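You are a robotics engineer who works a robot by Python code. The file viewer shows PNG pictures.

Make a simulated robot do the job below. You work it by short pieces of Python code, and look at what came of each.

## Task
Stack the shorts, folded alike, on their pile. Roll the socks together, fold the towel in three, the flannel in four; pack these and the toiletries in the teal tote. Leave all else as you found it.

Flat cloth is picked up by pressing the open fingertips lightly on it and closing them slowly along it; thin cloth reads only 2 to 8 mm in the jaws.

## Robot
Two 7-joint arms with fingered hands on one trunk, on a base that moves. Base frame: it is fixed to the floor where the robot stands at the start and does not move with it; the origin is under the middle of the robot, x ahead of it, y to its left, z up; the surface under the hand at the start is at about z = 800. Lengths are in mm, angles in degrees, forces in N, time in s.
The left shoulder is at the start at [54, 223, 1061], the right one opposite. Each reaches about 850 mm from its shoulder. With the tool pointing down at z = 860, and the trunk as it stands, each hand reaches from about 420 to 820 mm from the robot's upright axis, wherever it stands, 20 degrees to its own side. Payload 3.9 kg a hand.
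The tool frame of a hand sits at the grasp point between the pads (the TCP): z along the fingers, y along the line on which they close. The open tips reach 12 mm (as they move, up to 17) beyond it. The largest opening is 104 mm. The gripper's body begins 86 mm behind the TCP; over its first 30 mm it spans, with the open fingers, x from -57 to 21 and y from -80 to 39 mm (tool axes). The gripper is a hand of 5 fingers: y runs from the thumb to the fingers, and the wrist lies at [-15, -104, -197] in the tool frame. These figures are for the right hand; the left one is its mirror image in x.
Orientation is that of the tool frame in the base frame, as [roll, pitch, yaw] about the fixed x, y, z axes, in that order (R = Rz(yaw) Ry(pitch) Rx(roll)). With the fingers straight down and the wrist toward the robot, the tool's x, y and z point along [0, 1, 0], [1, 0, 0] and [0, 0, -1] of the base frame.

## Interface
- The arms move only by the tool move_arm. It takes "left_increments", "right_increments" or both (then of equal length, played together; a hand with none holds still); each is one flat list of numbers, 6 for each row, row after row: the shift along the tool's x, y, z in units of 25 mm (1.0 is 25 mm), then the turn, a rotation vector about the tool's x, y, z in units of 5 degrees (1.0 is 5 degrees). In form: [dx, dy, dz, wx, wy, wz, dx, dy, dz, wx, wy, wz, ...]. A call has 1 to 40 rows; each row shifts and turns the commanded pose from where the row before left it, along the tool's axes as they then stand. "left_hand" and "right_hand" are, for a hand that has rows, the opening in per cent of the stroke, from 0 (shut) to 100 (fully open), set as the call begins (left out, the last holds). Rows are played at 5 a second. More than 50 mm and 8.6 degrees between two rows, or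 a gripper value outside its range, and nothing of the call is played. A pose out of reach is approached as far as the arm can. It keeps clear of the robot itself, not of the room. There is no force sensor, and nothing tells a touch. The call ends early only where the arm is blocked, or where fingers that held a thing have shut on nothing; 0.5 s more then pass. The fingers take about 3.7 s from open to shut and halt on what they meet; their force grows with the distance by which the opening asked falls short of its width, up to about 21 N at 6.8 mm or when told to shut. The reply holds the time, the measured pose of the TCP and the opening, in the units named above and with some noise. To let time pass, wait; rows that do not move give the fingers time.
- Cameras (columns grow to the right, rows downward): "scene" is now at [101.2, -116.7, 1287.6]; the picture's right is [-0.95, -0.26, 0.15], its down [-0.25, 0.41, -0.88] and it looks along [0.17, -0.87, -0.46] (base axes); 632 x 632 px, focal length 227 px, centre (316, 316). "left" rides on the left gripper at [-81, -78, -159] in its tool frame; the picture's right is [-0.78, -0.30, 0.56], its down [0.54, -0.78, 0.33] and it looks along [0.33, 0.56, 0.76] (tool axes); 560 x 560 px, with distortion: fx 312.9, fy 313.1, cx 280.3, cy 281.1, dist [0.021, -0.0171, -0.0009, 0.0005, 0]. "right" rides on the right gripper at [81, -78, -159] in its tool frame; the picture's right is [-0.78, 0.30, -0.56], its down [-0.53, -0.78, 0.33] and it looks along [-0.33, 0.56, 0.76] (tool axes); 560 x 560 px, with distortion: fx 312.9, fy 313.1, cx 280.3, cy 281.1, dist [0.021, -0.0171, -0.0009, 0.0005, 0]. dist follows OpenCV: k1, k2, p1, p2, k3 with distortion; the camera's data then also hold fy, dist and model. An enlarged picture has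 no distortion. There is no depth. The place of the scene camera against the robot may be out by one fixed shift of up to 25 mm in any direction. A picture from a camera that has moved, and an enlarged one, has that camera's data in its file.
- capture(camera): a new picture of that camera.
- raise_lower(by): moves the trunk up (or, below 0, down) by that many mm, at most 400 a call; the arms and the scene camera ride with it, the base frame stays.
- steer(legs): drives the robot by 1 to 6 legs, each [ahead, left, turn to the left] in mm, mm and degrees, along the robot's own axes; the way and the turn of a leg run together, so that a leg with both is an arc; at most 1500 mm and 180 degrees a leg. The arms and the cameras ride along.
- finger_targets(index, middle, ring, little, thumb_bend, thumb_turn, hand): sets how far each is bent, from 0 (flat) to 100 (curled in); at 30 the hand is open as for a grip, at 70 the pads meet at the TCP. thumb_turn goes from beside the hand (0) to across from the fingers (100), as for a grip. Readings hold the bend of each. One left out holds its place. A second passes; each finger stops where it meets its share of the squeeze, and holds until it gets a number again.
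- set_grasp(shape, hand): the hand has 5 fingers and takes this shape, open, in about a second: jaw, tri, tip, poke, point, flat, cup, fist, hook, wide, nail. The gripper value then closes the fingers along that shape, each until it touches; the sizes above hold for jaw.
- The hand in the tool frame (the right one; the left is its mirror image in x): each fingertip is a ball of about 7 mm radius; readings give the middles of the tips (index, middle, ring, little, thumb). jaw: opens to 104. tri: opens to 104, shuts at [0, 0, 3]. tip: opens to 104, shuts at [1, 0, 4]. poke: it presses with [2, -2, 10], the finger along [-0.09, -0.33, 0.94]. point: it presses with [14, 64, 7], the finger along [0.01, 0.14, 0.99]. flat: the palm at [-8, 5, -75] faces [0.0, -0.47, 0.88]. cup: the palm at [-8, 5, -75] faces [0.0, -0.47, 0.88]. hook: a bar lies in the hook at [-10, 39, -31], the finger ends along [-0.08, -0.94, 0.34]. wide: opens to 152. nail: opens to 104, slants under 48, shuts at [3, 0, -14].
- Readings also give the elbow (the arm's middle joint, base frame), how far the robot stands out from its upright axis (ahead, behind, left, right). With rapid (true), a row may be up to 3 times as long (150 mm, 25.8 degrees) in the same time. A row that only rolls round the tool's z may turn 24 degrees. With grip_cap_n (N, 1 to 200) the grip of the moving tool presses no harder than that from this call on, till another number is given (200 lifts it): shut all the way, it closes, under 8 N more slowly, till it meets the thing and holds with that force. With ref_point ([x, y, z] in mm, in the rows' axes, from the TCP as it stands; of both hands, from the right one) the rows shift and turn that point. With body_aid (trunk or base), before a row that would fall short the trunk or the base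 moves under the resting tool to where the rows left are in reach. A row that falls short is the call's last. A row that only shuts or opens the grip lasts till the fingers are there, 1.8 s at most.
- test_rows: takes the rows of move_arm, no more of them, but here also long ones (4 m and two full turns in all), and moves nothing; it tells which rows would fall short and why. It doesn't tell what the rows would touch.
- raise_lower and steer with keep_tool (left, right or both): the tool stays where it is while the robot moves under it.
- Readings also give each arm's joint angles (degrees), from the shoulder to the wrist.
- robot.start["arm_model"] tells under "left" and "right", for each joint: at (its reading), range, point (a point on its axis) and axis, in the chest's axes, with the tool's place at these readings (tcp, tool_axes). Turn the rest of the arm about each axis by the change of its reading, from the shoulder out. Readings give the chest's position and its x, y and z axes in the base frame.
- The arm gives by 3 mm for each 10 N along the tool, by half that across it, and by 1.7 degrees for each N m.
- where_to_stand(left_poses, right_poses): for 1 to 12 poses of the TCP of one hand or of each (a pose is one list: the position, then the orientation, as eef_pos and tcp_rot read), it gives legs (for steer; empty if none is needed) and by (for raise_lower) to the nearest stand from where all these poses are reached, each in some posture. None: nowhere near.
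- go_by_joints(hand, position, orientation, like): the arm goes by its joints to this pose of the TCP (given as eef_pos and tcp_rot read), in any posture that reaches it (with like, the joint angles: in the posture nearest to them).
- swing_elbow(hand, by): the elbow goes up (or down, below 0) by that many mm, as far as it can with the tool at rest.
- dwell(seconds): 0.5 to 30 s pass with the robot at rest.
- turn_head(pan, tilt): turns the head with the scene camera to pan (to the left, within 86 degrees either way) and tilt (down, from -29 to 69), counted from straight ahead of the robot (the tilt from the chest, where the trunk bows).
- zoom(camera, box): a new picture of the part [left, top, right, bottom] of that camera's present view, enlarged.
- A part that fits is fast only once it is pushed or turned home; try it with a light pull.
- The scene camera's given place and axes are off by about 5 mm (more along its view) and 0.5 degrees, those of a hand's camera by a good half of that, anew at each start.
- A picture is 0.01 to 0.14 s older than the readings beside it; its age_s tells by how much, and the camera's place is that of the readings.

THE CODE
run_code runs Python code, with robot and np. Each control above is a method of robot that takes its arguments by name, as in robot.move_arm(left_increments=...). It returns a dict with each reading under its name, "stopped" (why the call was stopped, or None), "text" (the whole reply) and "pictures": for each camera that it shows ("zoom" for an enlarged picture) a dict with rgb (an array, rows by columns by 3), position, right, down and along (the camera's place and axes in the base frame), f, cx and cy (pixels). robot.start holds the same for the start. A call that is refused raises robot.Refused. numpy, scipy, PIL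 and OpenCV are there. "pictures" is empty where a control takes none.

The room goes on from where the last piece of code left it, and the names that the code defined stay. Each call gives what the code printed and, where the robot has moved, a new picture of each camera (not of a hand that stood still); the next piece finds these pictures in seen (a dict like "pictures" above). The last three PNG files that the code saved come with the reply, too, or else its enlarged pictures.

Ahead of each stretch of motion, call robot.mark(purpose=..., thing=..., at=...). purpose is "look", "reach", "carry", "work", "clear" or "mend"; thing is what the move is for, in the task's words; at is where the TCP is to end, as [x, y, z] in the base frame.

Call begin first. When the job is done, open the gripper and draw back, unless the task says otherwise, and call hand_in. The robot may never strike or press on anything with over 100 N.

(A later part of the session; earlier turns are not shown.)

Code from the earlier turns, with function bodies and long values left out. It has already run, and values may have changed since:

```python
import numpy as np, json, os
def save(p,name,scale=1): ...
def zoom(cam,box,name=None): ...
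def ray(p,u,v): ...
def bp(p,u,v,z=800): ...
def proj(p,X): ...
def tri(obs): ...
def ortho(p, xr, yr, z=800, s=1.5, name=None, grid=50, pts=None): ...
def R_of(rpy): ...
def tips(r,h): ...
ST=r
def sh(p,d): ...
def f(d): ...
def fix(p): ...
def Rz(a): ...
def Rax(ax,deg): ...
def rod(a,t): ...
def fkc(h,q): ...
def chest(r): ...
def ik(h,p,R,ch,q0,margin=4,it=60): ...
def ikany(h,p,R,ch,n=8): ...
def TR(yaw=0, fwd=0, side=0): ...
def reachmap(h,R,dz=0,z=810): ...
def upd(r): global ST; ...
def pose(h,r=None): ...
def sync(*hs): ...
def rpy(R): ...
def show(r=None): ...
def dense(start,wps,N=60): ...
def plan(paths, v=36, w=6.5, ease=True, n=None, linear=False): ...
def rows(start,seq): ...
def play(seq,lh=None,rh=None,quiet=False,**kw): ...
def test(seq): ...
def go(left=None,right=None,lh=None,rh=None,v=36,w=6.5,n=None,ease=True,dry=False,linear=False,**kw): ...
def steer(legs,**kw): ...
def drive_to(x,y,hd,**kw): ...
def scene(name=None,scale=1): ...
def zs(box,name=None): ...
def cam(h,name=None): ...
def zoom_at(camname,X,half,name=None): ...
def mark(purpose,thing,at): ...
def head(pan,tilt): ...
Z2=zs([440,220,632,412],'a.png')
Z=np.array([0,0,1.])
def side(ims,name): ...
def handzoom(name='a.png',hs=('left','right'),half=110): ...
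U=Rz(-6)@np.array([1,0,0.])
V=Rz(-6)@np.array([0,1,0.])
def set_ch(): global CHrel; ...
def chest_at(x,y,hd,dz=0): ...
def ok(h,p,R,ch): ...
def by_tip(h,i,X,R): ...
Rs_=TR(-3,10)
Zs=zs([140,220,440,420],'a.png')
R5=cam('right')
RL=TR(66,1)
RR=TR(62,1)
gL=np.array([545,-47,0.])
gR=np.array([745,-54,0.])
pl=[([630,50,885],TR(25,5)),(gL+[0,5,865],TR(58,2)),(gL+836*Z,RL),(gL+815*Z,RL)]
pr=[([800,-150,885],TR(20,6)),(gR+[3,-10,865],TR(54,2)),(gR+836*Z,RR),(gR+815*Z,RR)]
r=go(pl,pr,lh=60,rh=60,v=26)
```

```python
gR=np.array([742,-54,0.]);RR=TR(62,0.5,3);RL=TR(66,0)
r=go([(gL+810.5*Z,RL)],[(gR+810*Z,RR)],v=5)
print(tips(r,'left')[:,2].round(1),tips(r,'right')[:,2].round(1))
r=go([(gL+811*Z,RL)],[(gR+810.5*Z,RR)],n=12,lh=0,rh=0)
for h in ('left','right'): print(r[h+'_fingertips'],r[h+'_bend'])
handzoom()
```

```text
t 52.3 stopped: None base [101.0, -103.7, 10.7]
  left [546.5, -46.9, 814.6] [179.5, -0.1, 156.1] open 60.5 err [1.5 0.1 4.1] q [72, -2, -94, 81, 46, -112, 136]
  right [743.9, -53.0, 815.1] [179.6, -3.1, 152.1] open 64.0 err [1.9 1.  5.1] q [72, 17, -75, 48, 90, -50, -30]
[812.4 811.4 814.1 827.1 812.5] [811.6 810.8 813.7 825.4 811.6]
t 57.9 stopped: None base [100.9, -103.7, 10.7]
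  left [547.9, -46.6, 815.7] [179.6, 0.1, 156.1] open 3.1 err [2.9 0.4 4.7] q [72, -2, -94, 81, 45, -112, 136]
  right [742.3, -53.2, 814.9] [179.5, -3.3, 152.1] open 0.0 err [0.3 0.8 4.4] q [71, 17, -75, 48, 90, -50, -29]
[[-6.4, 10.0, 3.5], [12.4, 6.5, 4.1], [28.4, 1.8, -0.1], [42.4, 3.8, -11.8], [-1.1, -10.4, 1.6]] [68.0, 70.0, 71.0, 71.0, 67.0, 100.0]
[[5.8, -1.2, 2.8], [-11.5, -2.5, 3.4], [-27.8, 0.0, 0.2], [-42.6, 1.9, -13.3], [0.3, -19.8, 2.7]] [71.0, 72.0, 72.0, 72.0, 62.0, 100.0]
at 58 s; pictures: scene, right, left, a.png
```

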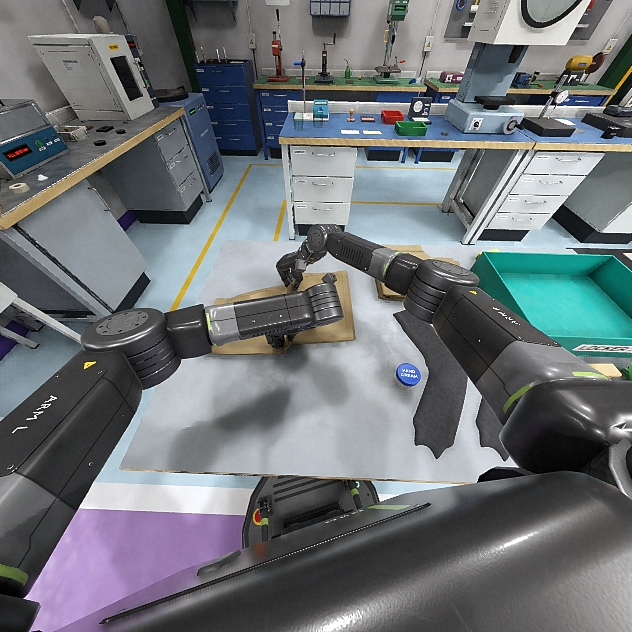

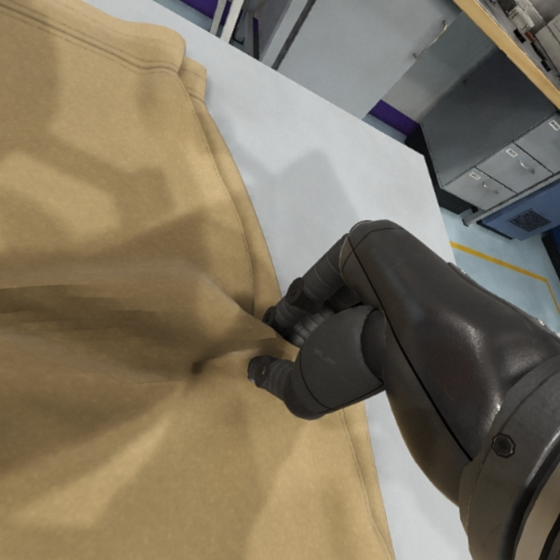

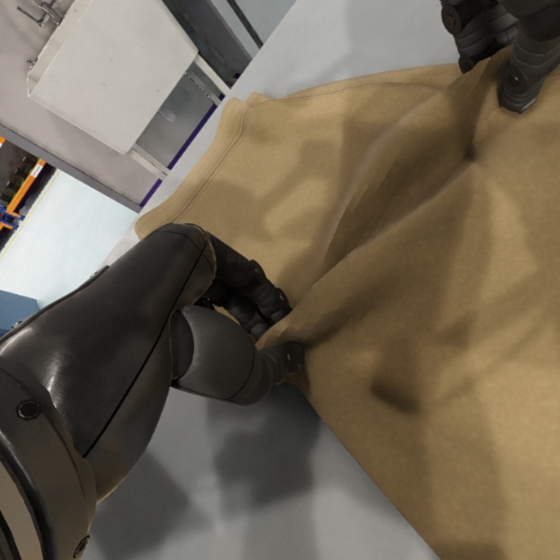

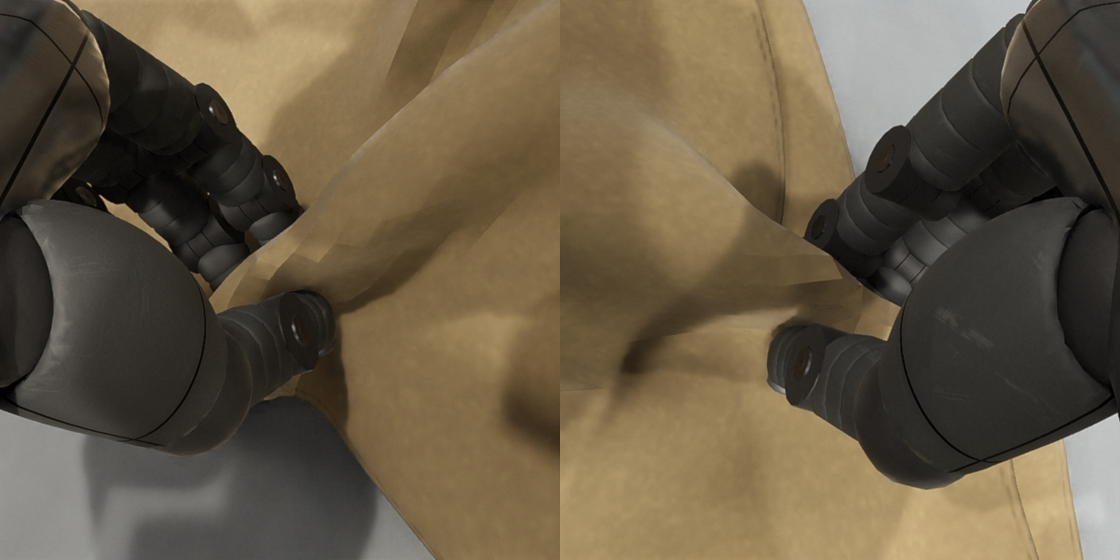

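```python
mark('carry','shorts',gR+895*Z)
r=go([(gL+[-3,0,895],RL)],[(gR+[-1,0,895],TR(60,2,0))],v=14)
for h in ('left','right'): print(r[h+'_fingertips'],r[h+'_bend'])
Zs=zs([180,200,400,420],'a.png')
```

```text
t 59.9 stopped: None base [100.9, -103.7, 10.7]
  left [543.0, -48.0, 893.8] [179.9, -0.1, 155.9] open 2.4 err [ 1.  -1.  -1.2] q [89, -2, -100, 88, 65, -111, 143]
  right [741.9, -53.6, 894.7] [178.0, -0.1, 150.1] open 0.0 err [ 0.9  0.4 -0.3] q [78, 23, -76, 62, 84, -52, -15]
[[-4.1, 9.3, 4.3], [9.9, 6.3, 5.0], [28.4, 1.8, -0.1], [42.4, 3.8, -11.8], [-2.6, -10.0, 2.6]] [68.0, 70.0, 71.0, 71.0, 67.0, 100.0]
[[5.7, 0.4, 3.0], [-12.5, -2.6, 4.8], [-27.8, 0.0, 0.2], [-42.6, 1.9, -13.3], [-0.4, -18.1, 2.4]] [71.0, 72.0, 72.0, 72.0, 62.0, 100.0]
at 60 s; pictures: scene, right, left, a.png
```

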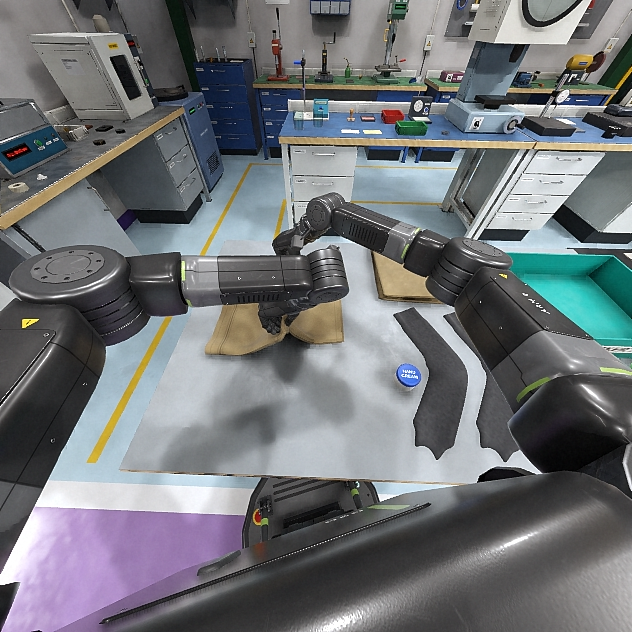

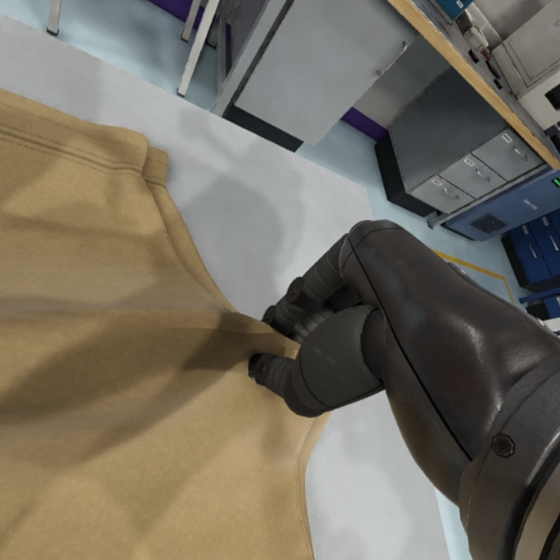

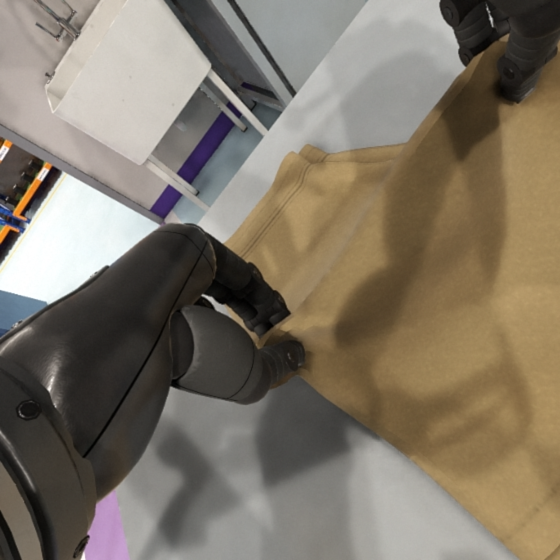

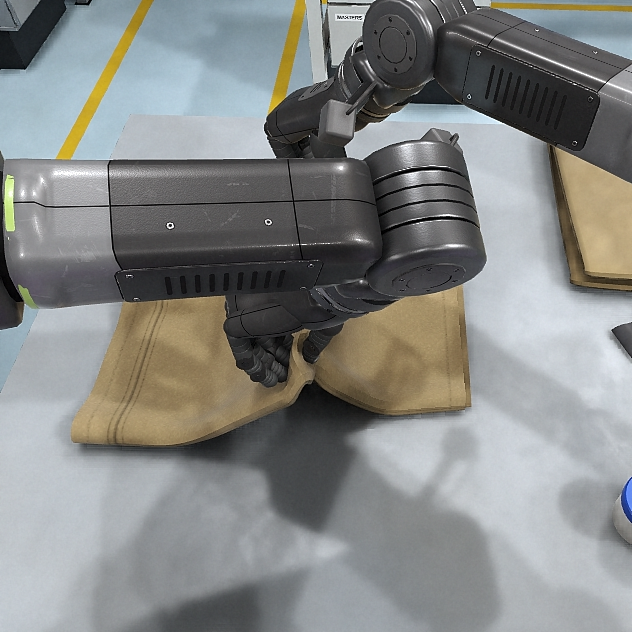

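```python
def pairpose(mid,ang,sep,RL,RR):
    d=Rz(ang)@np.array([sep/2,0,0]);return (np.array(mid,float)-d,RL),(np.array(mid,float)+d,RR)
def camsep(seq):
    a=[p+R@[-81,-78,-159] for p,R in seq['left']];b=[p+R@[81,-78,-159] for p,R in seq['right']]
    return np.linalg.norm(np.array(a)-np.array(b),axis=1).round()
SEP=199
W=[pairpose([640,-50,975],-2,SEP,TR(60,5,-2),TR(58,5,2)),
   pairpose([638,-48,1050],-6,SEP,TR(50,10,-6),TR(52,10,4)),
   pairpose([640,-35,1095],-35,SEP,TR(32,20,-8),TR(34,20,8)),
   pairpose([655,0,1105],-79.3,SEP,TR(9,32,-8),TR(12,32,8))]
pl=[w[0] for w in W];pr=[w[1] for w in W]
seq=plan({'left':pl,'right':pr},v=22,w=4)
print(camsep(seq),np.round([np.linalg.norm(a[0]-b[0]) for a,b in zip(seq['left'],seq['right'])]))
t=test(seq)
```

```text
[ 81.  85.  91.  96. 101. 107. 111. 114. 115. 112. 108. 105. 104. 103.
 100.  95.  90.  86.  86.  89.  91.] [199. 199. 199. 199. 199. 199. 199. 199. 198. 197. 197. 198. 199. 199.
 197. 195. 193. 192. 194. 197. 199.]
TEST 21 every row is in reach
left fingertips at the last pose, as now bent (base frame): [[648.0, 94.0, 1107.0], [644.0, 108.0, 1102.0], [637.0, 125.0, 1102.0], [630.0, 140.0, 1111.0], [630.0, 94.0, 1098.0]]
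right fingertips at the last pose, as now bent (base frame): [[674.0, -91.0, 1102.0], [678.0, -108.0, 1098.0], [682.0, -124.0, 1101.0], [681.0, -141.0, 1111.0], [660.0, -100.0, 1092.0]]
at 60 s; pictures: scene
```

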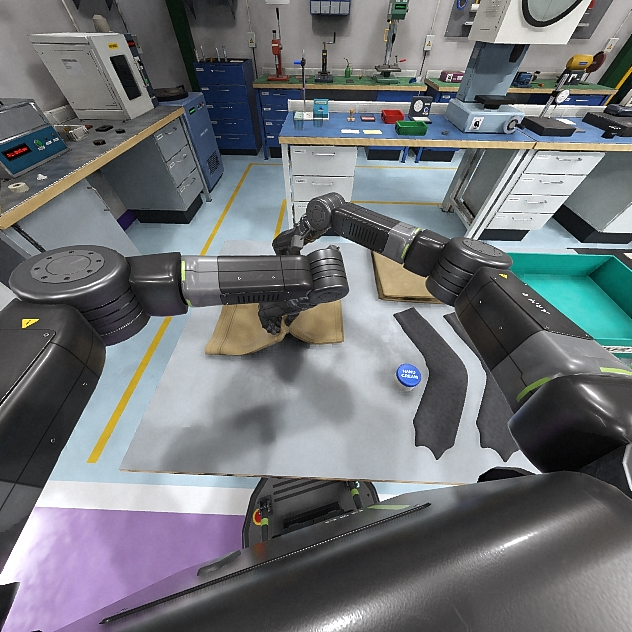

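```python
mark('carry','shorts',pr[-1][0])
r=play(seq)
for h in ('left','right'): print(r[h+'_fingertips'],r[h+'_bend'])
Zs=zs([130,110,430,410],'a.png')
```

```text
t 64.8 stopped: None base [100.9, -103.7, 10.7]
  left [637.2, 97.5, 1104.3] [147.6, 6.4, 94.3] open 2.1 err [ 0.7 -0.3 -0.7] q [119, 40, -113, 118, 32, -60, 101]
  right [673.2, -95.4, 1104.7] [147.4, -6.9, 106.1] open 0.0 err [-0.3  2.4 -0.3] q [86, 42, -73, 118, 27, -75, 77]
[[-4.1, 9.3, 4.3], [9.9, 6.3, 5.0], [28.0, 1.2, -0.3], [42.4, 3.8, -11.8], [-3.1, -8.4, 1.6]] [67.0, 70.0, 71.0, 71.0, 68.0, 100.0]
[[5.5, 1.2, 4.0], [-12.7, -1.5, 3.5], [-27.8, 0.0, 0.2], [-42.6, 1.9, -13.3], [0.5, -17.0, 3.6]] [71.0, 72.0, 72.0, 72.0, 62.0, 100.0]
at 66 s; pictures: scene, right, left, a.png
```

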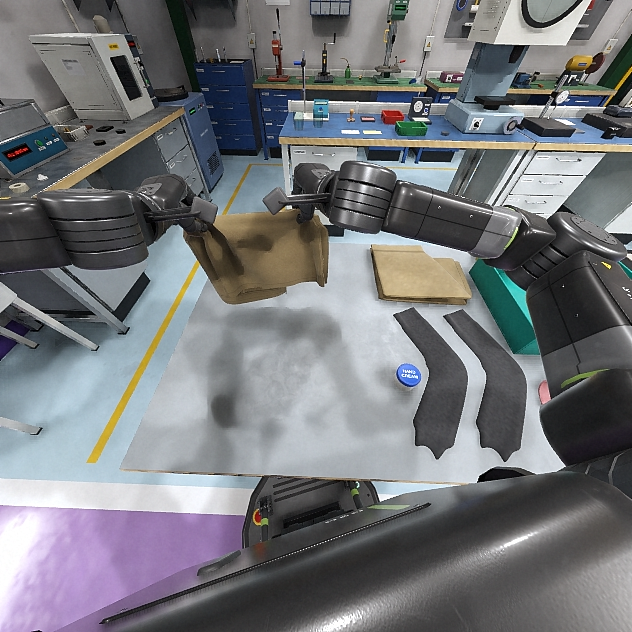

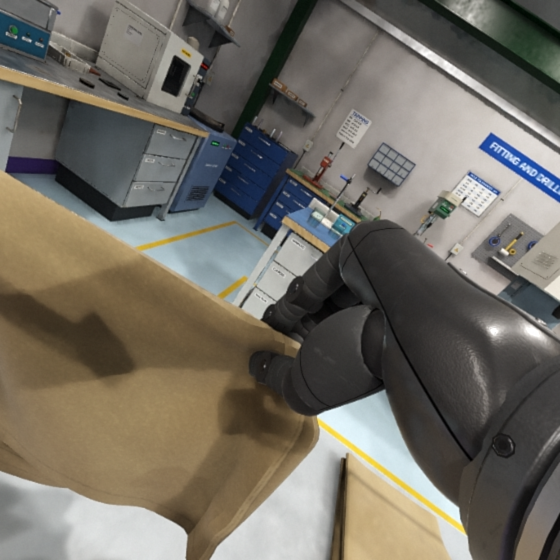

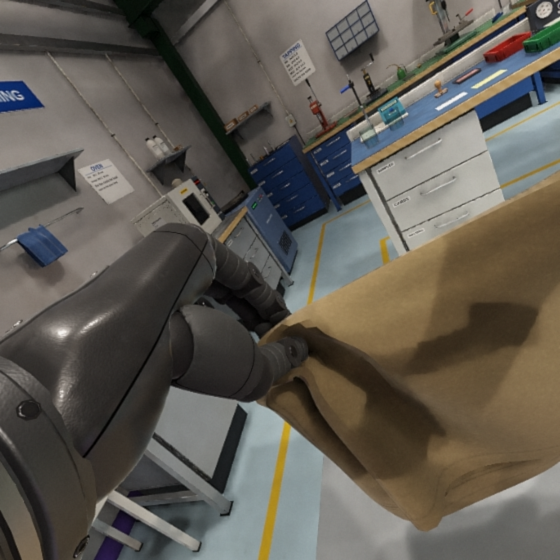

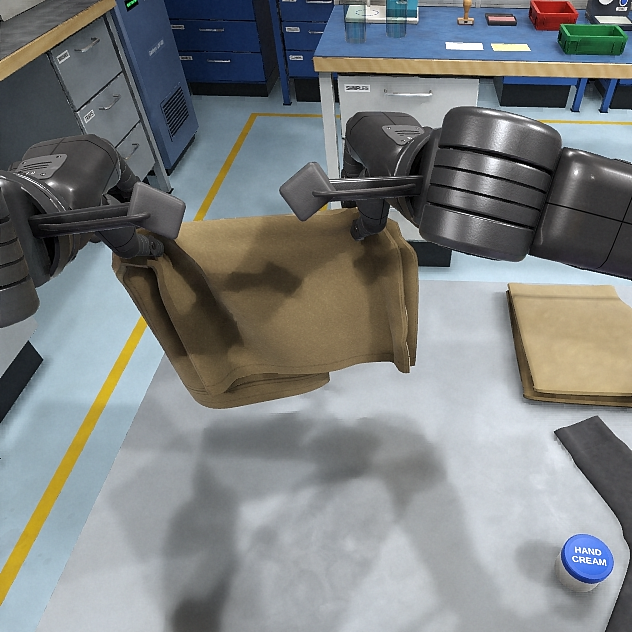

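```python
mark('carry','shorts',[630,-580,1105])
r=drive_to(84,-420,-6)
head(0,48)
Zs=zs([166,150,466,450],'a.png')
L6=cam('left');R6=cam('right')
```

```text
t 68.7 stopped: None base [86.0, -426.1, -6.2]
  left [657.1, -384.6, 1103.7] [147.6, 6.5, 77.2] open 2.1 err [0. 0. 0.] q [119, 40, -113, 118, 32, -60, 101]
  right [634.2, -579.3, 1104.9] [147.4, -6.8, 88.9] open 0.0 err [0. 0. 0.] q [86, 41, -73, 118, 27, -75, 77]
at 70 s; pictures: scene, right, left, a.png
```

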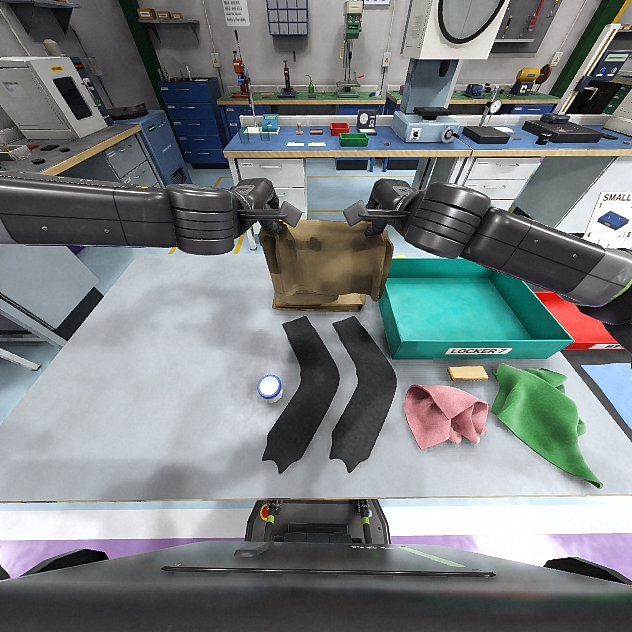

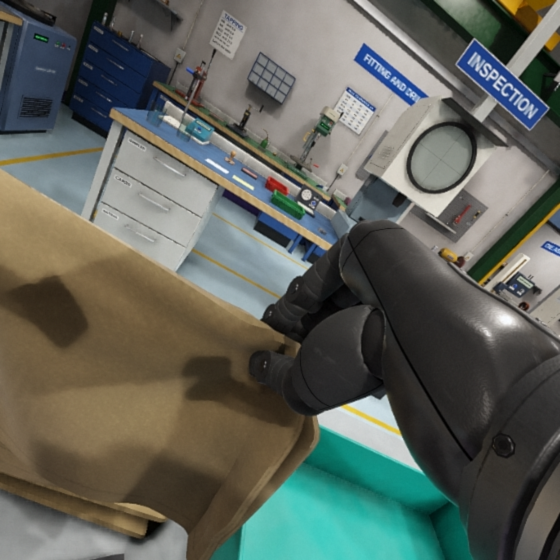

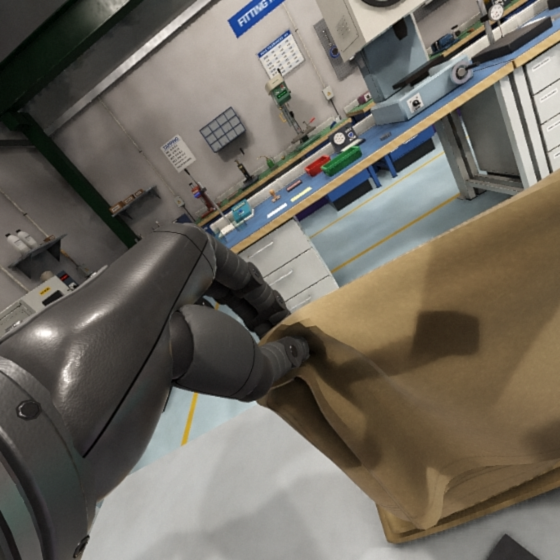

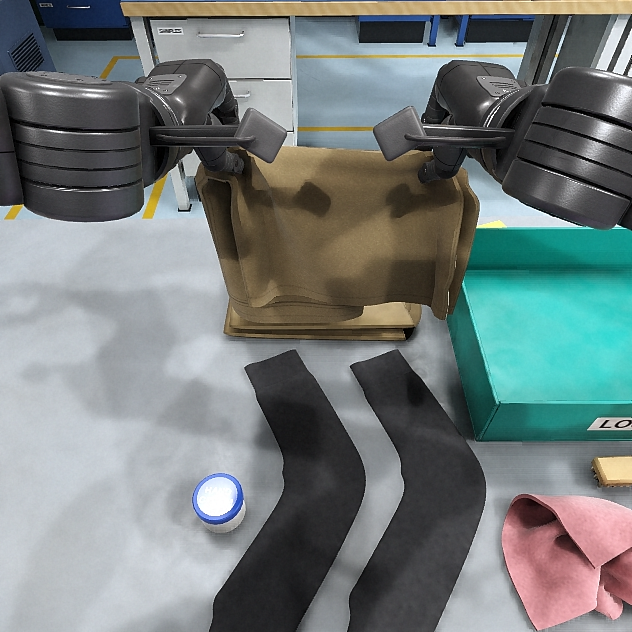

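```python
Za=zs([255,250,405,330],'a.png')
Zl=zoom('left',[340,400,560,560],'b.png')
Zr=zoom('right',[60,420,280,560],'c.png')
```

```text
at 70 s; pictures: a.png, b.png, c.png
```

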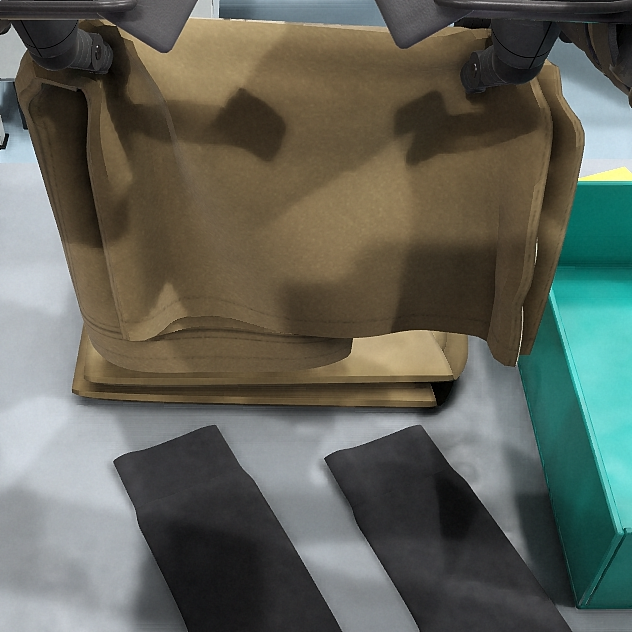

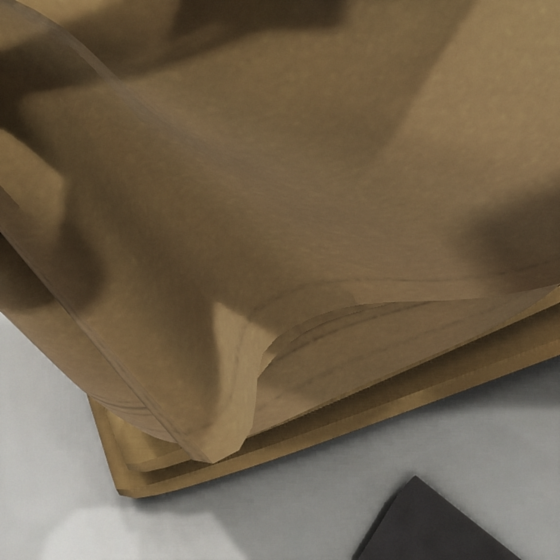

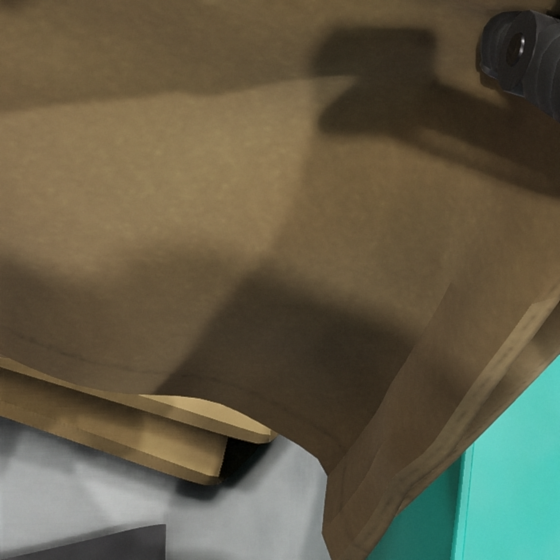

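```python
print('pile nl top',bp(Za,86,378,826).round(),'nr top',bp(Za,453,376,826).round(),bp(Zr,271,433,826).round(),'bot nl',bp(Za,73,394,806).round(),bp(Zl,120,493,806).round())
print('inner hem',tri([(Za,128,343),(Zl,210,463)]))
print('outer hem',tri([(Za,505,365),(Zr,340,570)]))
for z in (860,870,880): print(z,'waist',bp(Za,352,352,z).round(),bp(Za,92,345,z).round(),bp(Za,200,373,z).round())
for z in (900,920): print(z,'hem',bp(Za,528,355,z).round(),bp(Za,300,336,z).round())
print('tote nl top',tri([(Za,614,549),(Z2,184,244)]),'bottom',bp(Za,577,606,800).round())
P_near=np.array([677,-347,0.])
def lay(u,z,fwd,dv=0):
    m=P_near+u*U-(33+99.5+dv)*V+z*Z
    return pairpose(m,-96,199,TR(-7,fwd,-8),TR(-5,fwd,8))
W=[lay(235,1092,48),lay(225,1062,48),lay(125,960,44),lay(28,860,40)]
seq=plan({'left':[w[0] for w in W],'right':[w[1] for w in W]},v=22)
print(camsep(seq));t=test(seq)
```

```text
pile nl top [ 684. -352.  826.] nr top [ 655. -620.  826.] [ 659. -619.  826.] bot nl [ 687. -340.  806.] [ 684. -336.  806.]
inner hem (array([ 627.1, -389.9,  915.7]), array([1.1, 1.1]))
outer hem (array([ 590. , -624.6,  907.2]), array([0.8, 0.8]))
860 waist [ 656. -542.  860.] [ 683. -361.  860.] [ 648. -435.  860.]
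870 waist [ 646. -540.  870.] [ 673. -363.  870.] [ 639. -435.  870.]
880 waist [ 637. -537.  880.] [ 663. -364.  880.] [ 629. -435.  880.]
900 hem [ 603. -644.  900.] [ 636. -501.  900.]
920 hem [ 585. -634.  920.] [ 617. -498.  920.]
tote nl top (array([ 459.7, -653. ,  891.9]), array([1.4, 1.4])) bottom [ 475. -660.  800.]
[88. 88. 89. 89. 89. 89. 89. 89. 89. 89. 89. 89. 89. 89. 89. 89. 89. 89.
 89. 89. 89. 89. 89. 89. 89. 89. 89. 89.]
TEST 28 every row is in reach
left fingertips at the last pose, as now bent (base frame): [[710.0, -391.0, 864.0], [710.0, -377.0, 859.0], [708.0, -358.0, 858.0], [705.0, -342.0, 867.0], [695.0, -390.0, 854.0]]
right fingertips at the last pose, as now bent (base frame): [[683.0, -576.0, 858.0], [681.0, -594.0, 855.0], [680.0, -610.0, 857.0], [673.0, -626.0, 866.0], [668.0, -580.0, 847.0]]
at 70 s; pictures: scene
```

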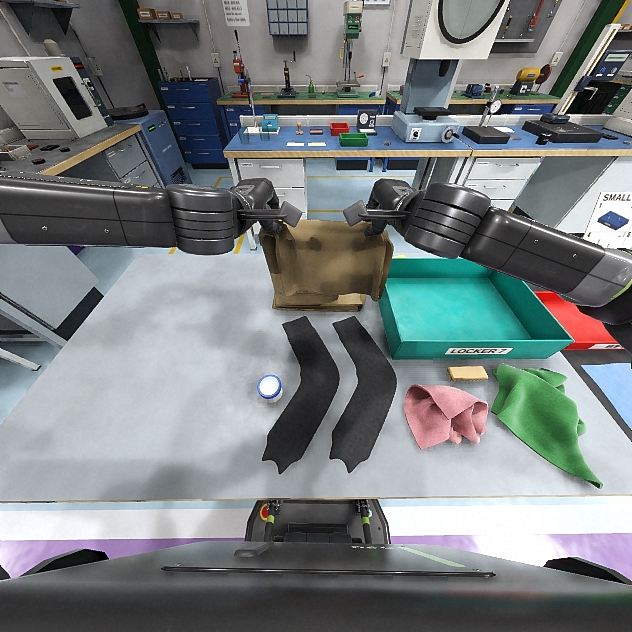

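```python
P_near=np.array([681,-349,0.])
def lay(u,z,fwd,dv=0):
    m=P_near+u*U-(25+98.5+dv)*V+z*Z
    return pairpose(m,-96,197,TR(-7,fwd,-8),TR(-5,fwd,8))
W=[lay(150,1102,46),lay(266,1088,58),lay(264,1060,58),lay(238,1022,55),lay(185,980,50)]
seq=plan({'left':[w[0] for w in W],'right':[w[1] for w in W]},v=18)
t=test(seq)
if 'every row' in t['text']:
    mark('carry','shorts',lay(28,860,40)[1][0])
    r=play(seq)
    Za=zs([240,200,410,370],'a.png')
```

```text
TEST 26 every row is in reach
left fingertips at the last pose, as now bent (base frame): [[870.0, -402.0, 986.0], [871.0, -388.0, 981.0], [869.0, -369.0, 979.0], [864.0, -353.0, 987.0], [856.0, -401.0, 973.0]]
right fingertips at the last pose, as now bent (base frame): [[844.0, -585.0, 979.0], [843.0, -603.0, 975.0], [841.0, -619.0, 977.0], [833.0, -635.0, 986.0], [832.0, -590.0, 965.0]]
t 75.9 stopped: None base [85.9, -426.5, -6.2]
  left [862.0, -396.0, 979.9] [129.7, 4.9, 76.6] open 1.8 err [-0.4 -2.8 -0.1] q [83, 24, -100, 66, -20, -37, 119]
  right [841.0, -589.8, 979.5] [130.0, -5.3, 91.0] open 0.0 err [-0.8 -0.7 -0.5] q [65, 18, -64, 64, -22, -32, 87]
at 76 s; pictures: scene, right, left, a.png
```

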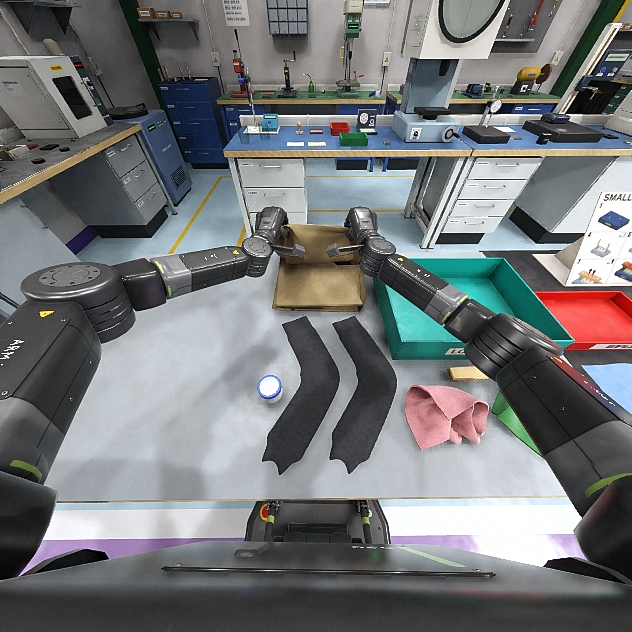

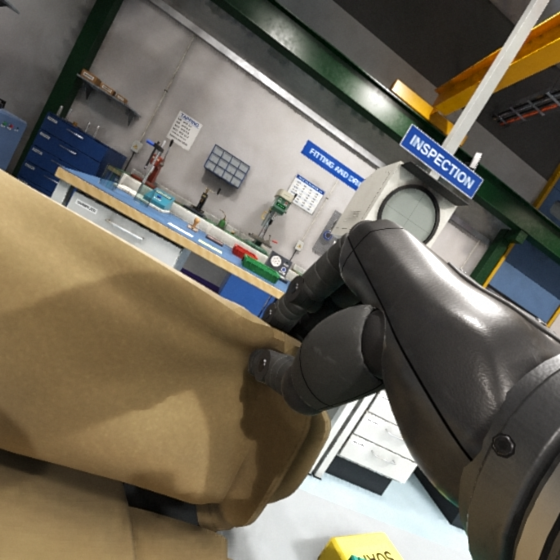

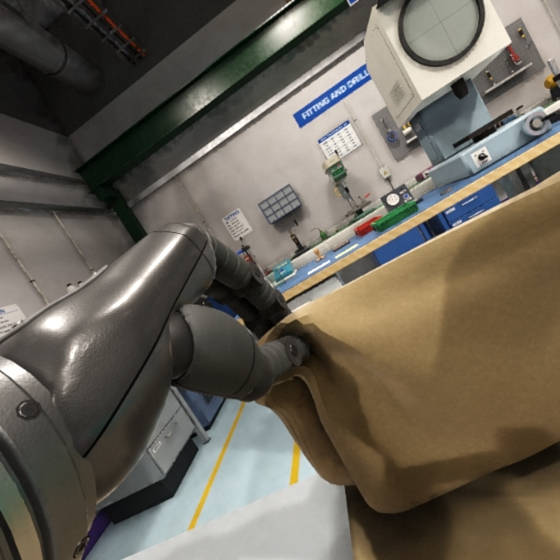

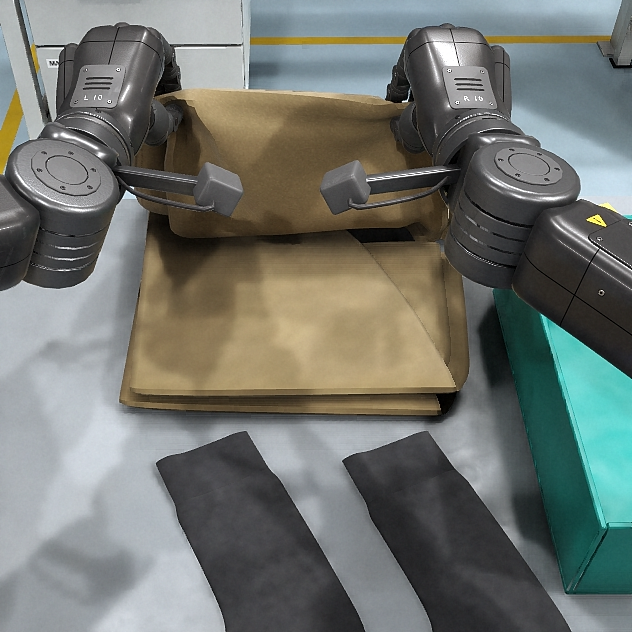

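```python
Zsoap=zoom('right',[290,480,430,560],'b.png')
W=[lay(105,915,45),lay(30,862,40)]
seq=plan({'left':[w[0] for w in W],'right':[w[1] for w in W]},v=18)
r=play(seq)
Za=zs([240,200,410,370],'a.png')
ortho(Za,(600,1000),(-720,-300),z=842,s=2,name='c.png')
```

```text
t 79.4 stopped: None base [85.9, -426.5, -6.2]
  left [708.2, -380.1, 863.3] [139.6, 5.9, 77.6] open 1.8 err [-0.  -3.1  1.3] q [74, 36, -106, 96, -20, -57, 117]
  right [687.0, -573.8, 863.0] [139.9, -6.3, 90.0] open 0.0 err [-0.6 -0.9  1. ] q [47, 31, -68, 95, -22, -50, 88]
at 79 s; pictures: scene, right, left, b.png, a.png, c.png
```

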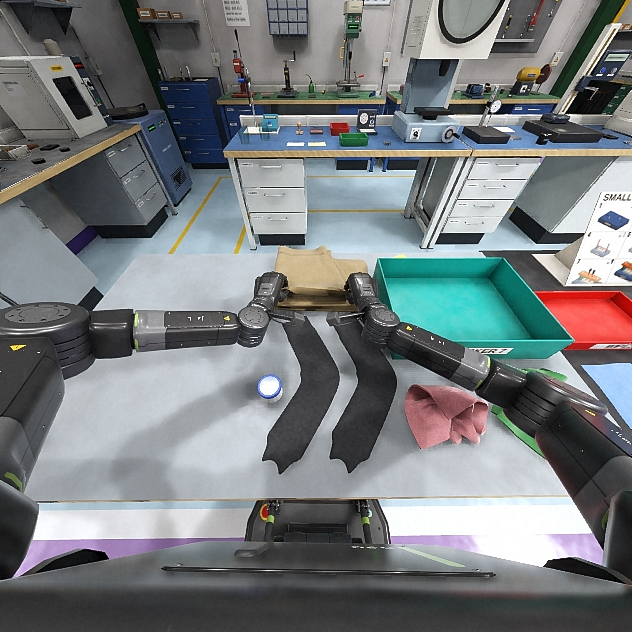

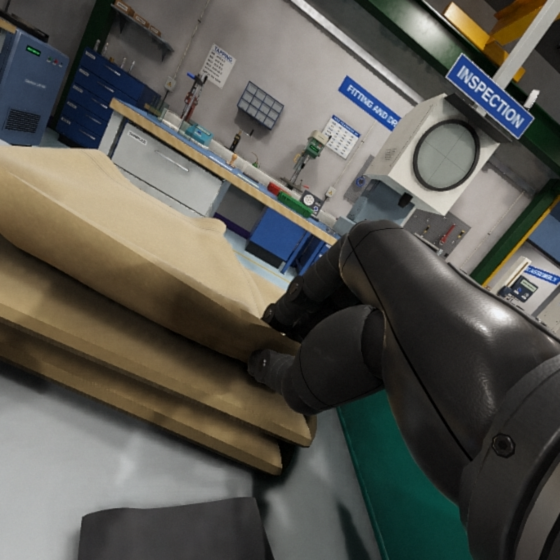

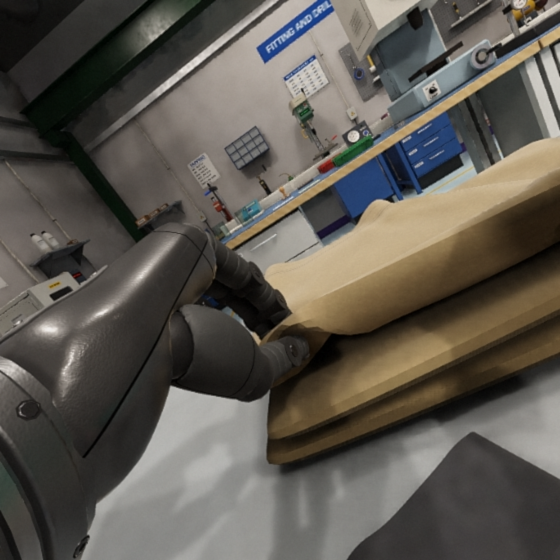

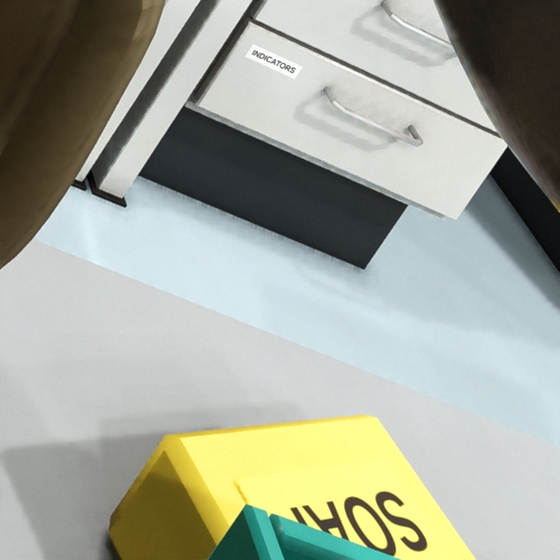

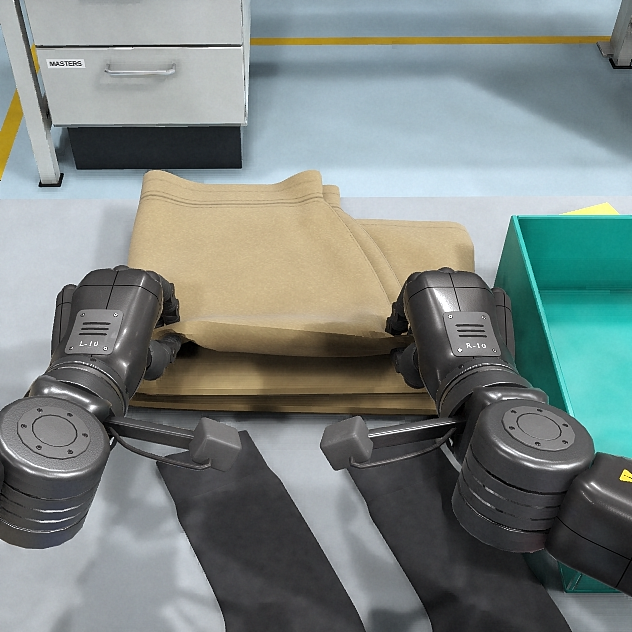

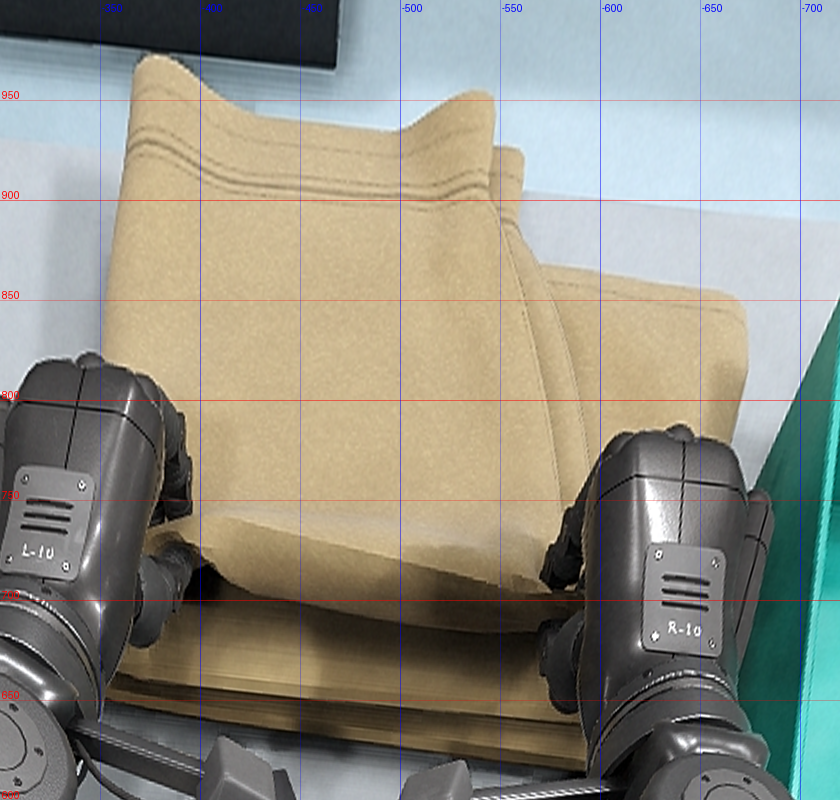

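```python
mark('clear','shorts',lay(-60,900,35)[1][0])
W=[lay(22,864,40)]
r=go([w[0] for w in W],[w[1] for w in W],lh=34,rh=34,n=6)
W=[lay(-10,872,40),lay(-60,900,35)]
r=go([w[0] for w in W],[w[1] for w in W],v=16)
Za=zs([240,200,410,370],'a.png')
ortho(Za,(600,1000),(-720,-300),z=842,s=2,name='c.png')
```

```text
t 82.1 stopped: None base [85.9, -426.5, -6.2]
  left [700.1, -378.2, 864.3] [139.7, 5.9, 77.7] open 36.4 err [-0.2 -2.   0.3] q [74, 36, -106, 98, -20, -58, 116]
  right [678.7, -573.2, 864.7] [140.0, -6.2, 89.9] open 35.7 err [-1.  -1.1  0.7] q [46, 32, -68, 97, -22, -51, 87]
t 84.1 stopped: None base [85.9, -426.5, -6.2]
  left [618.4, -369.6, 899.8] [144.6, 6.5, 78.3] open 36.4 err [-0.3 -2.  -0.2] q [77, 43, -106, 119, -11, -70, 109]
  right [597.3, -564.8, 899.9] [144.6, -6.7, 89.4] open 35.7 err [-0.8 -1.3 -0.1] q [45, 38, -68, 118, -14, -66, 81]
at 84 s; pictures: scene, right, left, a.png, c.png
```

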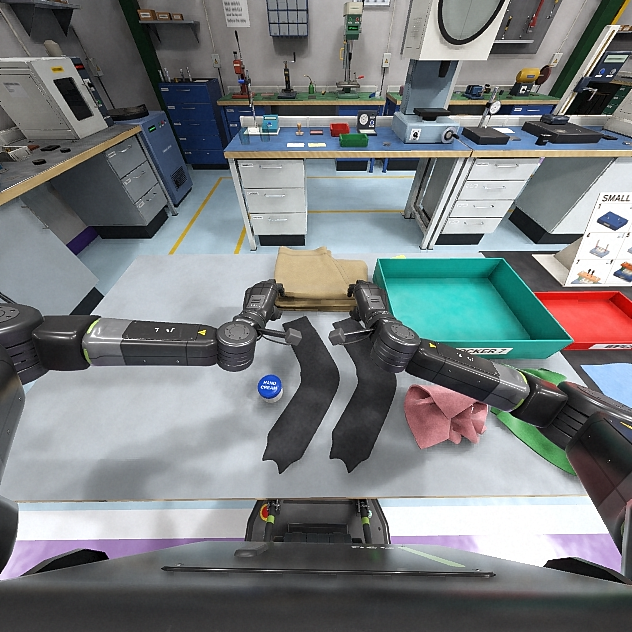

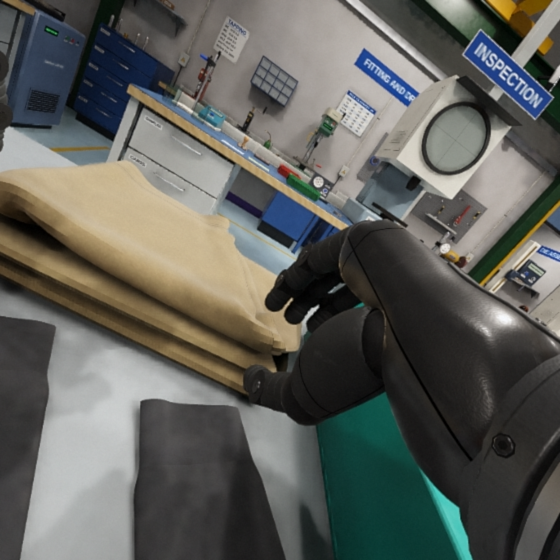

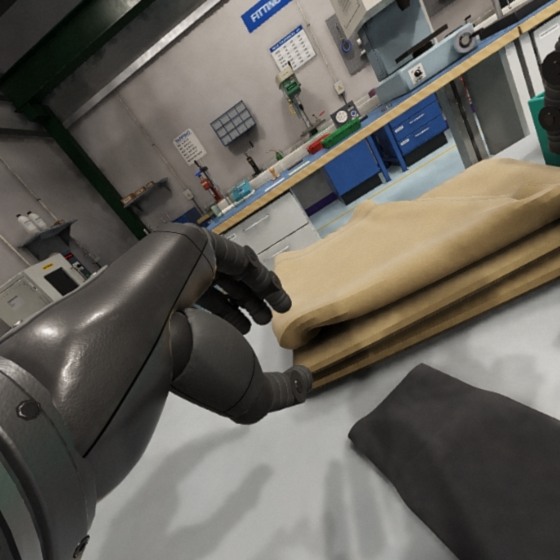

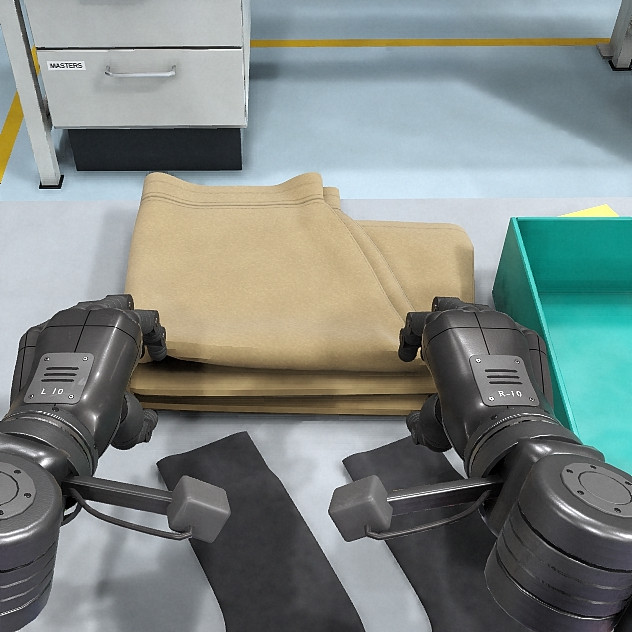

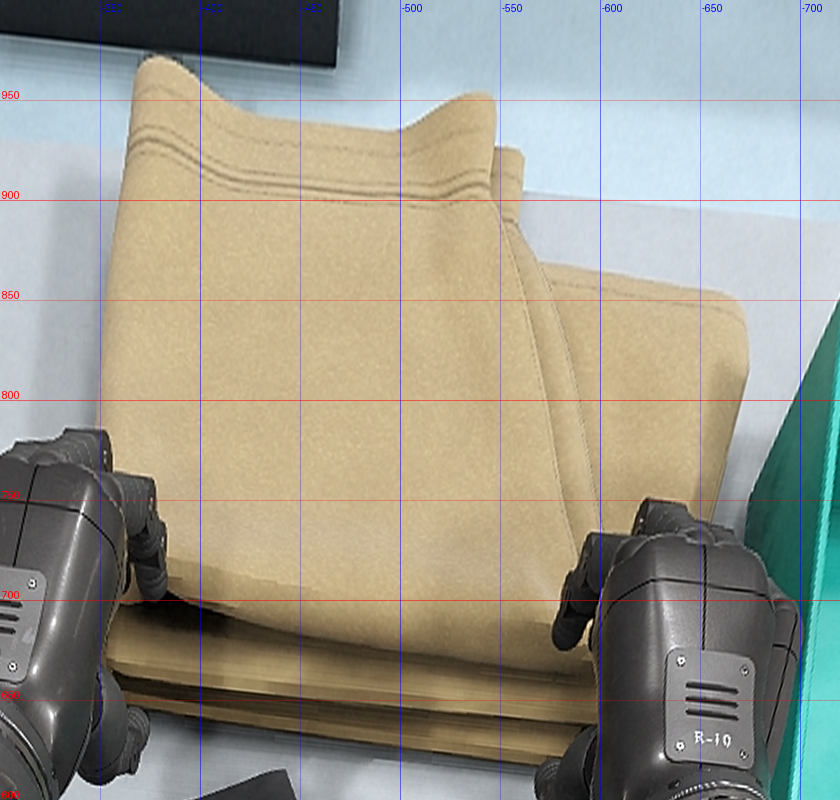

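```python
print(ST['left_elbow'],ST['right_elbow'])
set_ch()
A2=[575,-582,812];B2=[300,-545,812];A1=[590,-435,812];B1=[315,-398,812]
for bx,by in ((-130,-450),(-130,-400),(-130,-500),(-160,-450),(-100,-450)):
    ch=chest_at(bx,by,-6)
    print(bx,by,[ok('right',A,TR(20),ch) for A in (A1,A2)],[ok('left',B,TR(-38),ch) for B in (B1,B2)],
      [[int(ok('left',B,TR(-38,t),ch)) for t in (45,20,-30,-60,-80)] for B in ([300,-390,825],[360,-440,840],[440,-470,840])])
```

```text
[394.0, -18.0, 1096.0] [249.0, -853.0, 976.0]
-130 -450 [False, False] [True, True] [[1, 1, 1, 1, 1], [1, 1, 1, 1, 0], [1, 1, 1, 0, 0]]
-130 -400 [False, False] [True, True] [[1, 1, 1, 1, 0], [1, 1, 1, 0, 0], [1, 1, 1, 0, 0]]
-130 -500 [False, False] [True, True] [[1, 1, 1, 1, 1], [1, 1, 1, 1, 0], [1, 1, 1, 0, 0]]
-160 -450 [False, False] [True, True] [[1, 1, 1, 1, 0], [1, 1, 1, 0, 0], [1, 1, 1, 0, 0]]
-100 -450 [False, True] [True, True] [[1, 1, 1, 1, 1], [1, 1, 1, 1, 0], [1, 1, 1, 0, 0]]
at 84 s; pictures: none, as the robot has not moved
```

```python
for bx,by in ((-80,-450),(-80,-500),(-60,-450),(-60,-500),(-80,-540)):
    ch=chest_at(bx,by,-6)
    print(bx,by,[ok('right',A+dz*Z,TR(20),ch) for A in (A1,A2) for dz in (0,70)],[ok('left',B+dz*Z,TR(-38),ch) for B in (B1,B2) for dz in (0,70)],
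      [[int(ok('left',B,TR(-38,t),ch)) for t in (45,20,-30,-60,-80)] for B in ([300,-390,825],[360,-440,840],[440,-470,840])])
print(robot.where_to_stand(left_poses=[list(B)+list(rpy(TR(-38))) for B in (B1,B2)],right_poses=[list(A)+list(rpy(TR(20))) for A in (A1,A2)])['text'])
```

```text
-80 -450 [True, True, True, True] [True, True, True, True] [[1, 1, 1, 1, 1], [1, 1, 1, 1, 0], [1, 1, 1, 0, 0]]
-80 -500 [False, True, True, True] [True, True, True, True] [[1, 1, 1, 1, 1], [1, 1, 1, 1, 1], [1, 1, 1, 0, 0]]
-60 -450 [True, True, True, True] [True, True, True, True] [[1, 1, 1, 1, 1], [1, 1, 1, 1, 0], [1, 1, 1, 0, 0]]
-60 -500 [True, True, True, True] [True, True, True, True] [[1, 1, 1, 1, 1], [1, 1, 1, 1, 1], [1, 1, 1, 1, 0]]
-80 -540 [False, False, True, True] [True, True, True, True] [[1, 1, 1, 1, 1], [1, 1, 1, 1, 1], [1, 1, 1, 1, 0]]
legs: [[0.0, 75.0, 0.0]]
by: 0.0
at 84 s; pictures: scene
```

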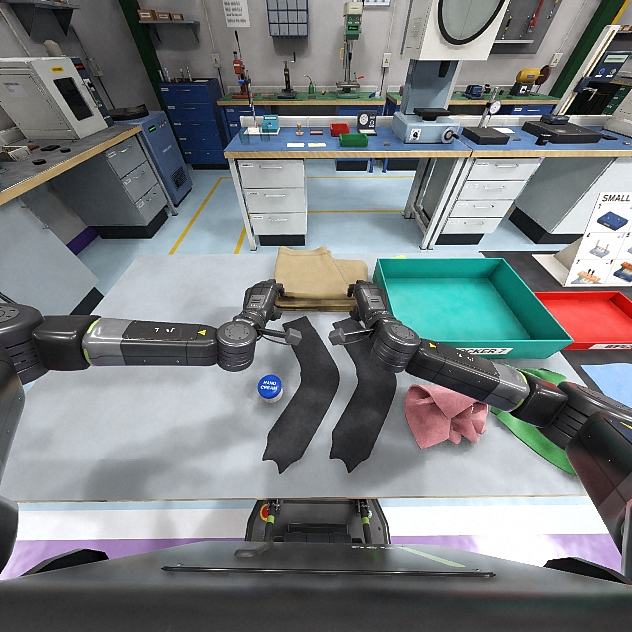

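```python
Zk=zs([240,310,420,490],'a.png')
ortho([Zk,Zs],(200,700),(-720,-280),z=804,s=2.2,name='b.png')
ortho([Zk],(200,700),(-720,-280),z=804,s=2.2,name='c.png')
mark('reach','socks',[575,-582,830])
r=drive_to(-55,-455,-6)
```

```text
t 86.1 stopped: None base [-54.0, -454.5, -6.1]
  left [477.4, -396.4, 900.1] [144.5, 6.4, 78.5] open 36.4 err [0. 0. 0.] q [77, 43, -106, 119, -11, -70, 109]
  right [456.8, -591.5, 900.0] [144.6, -6.7, 89.7] open 35.7 err [0. 0. 0.] q [45, 38, -68, 118, -14, -66, 81]
at 86 s; pictures: scene, right, left, a.png, b.png, c.png
```

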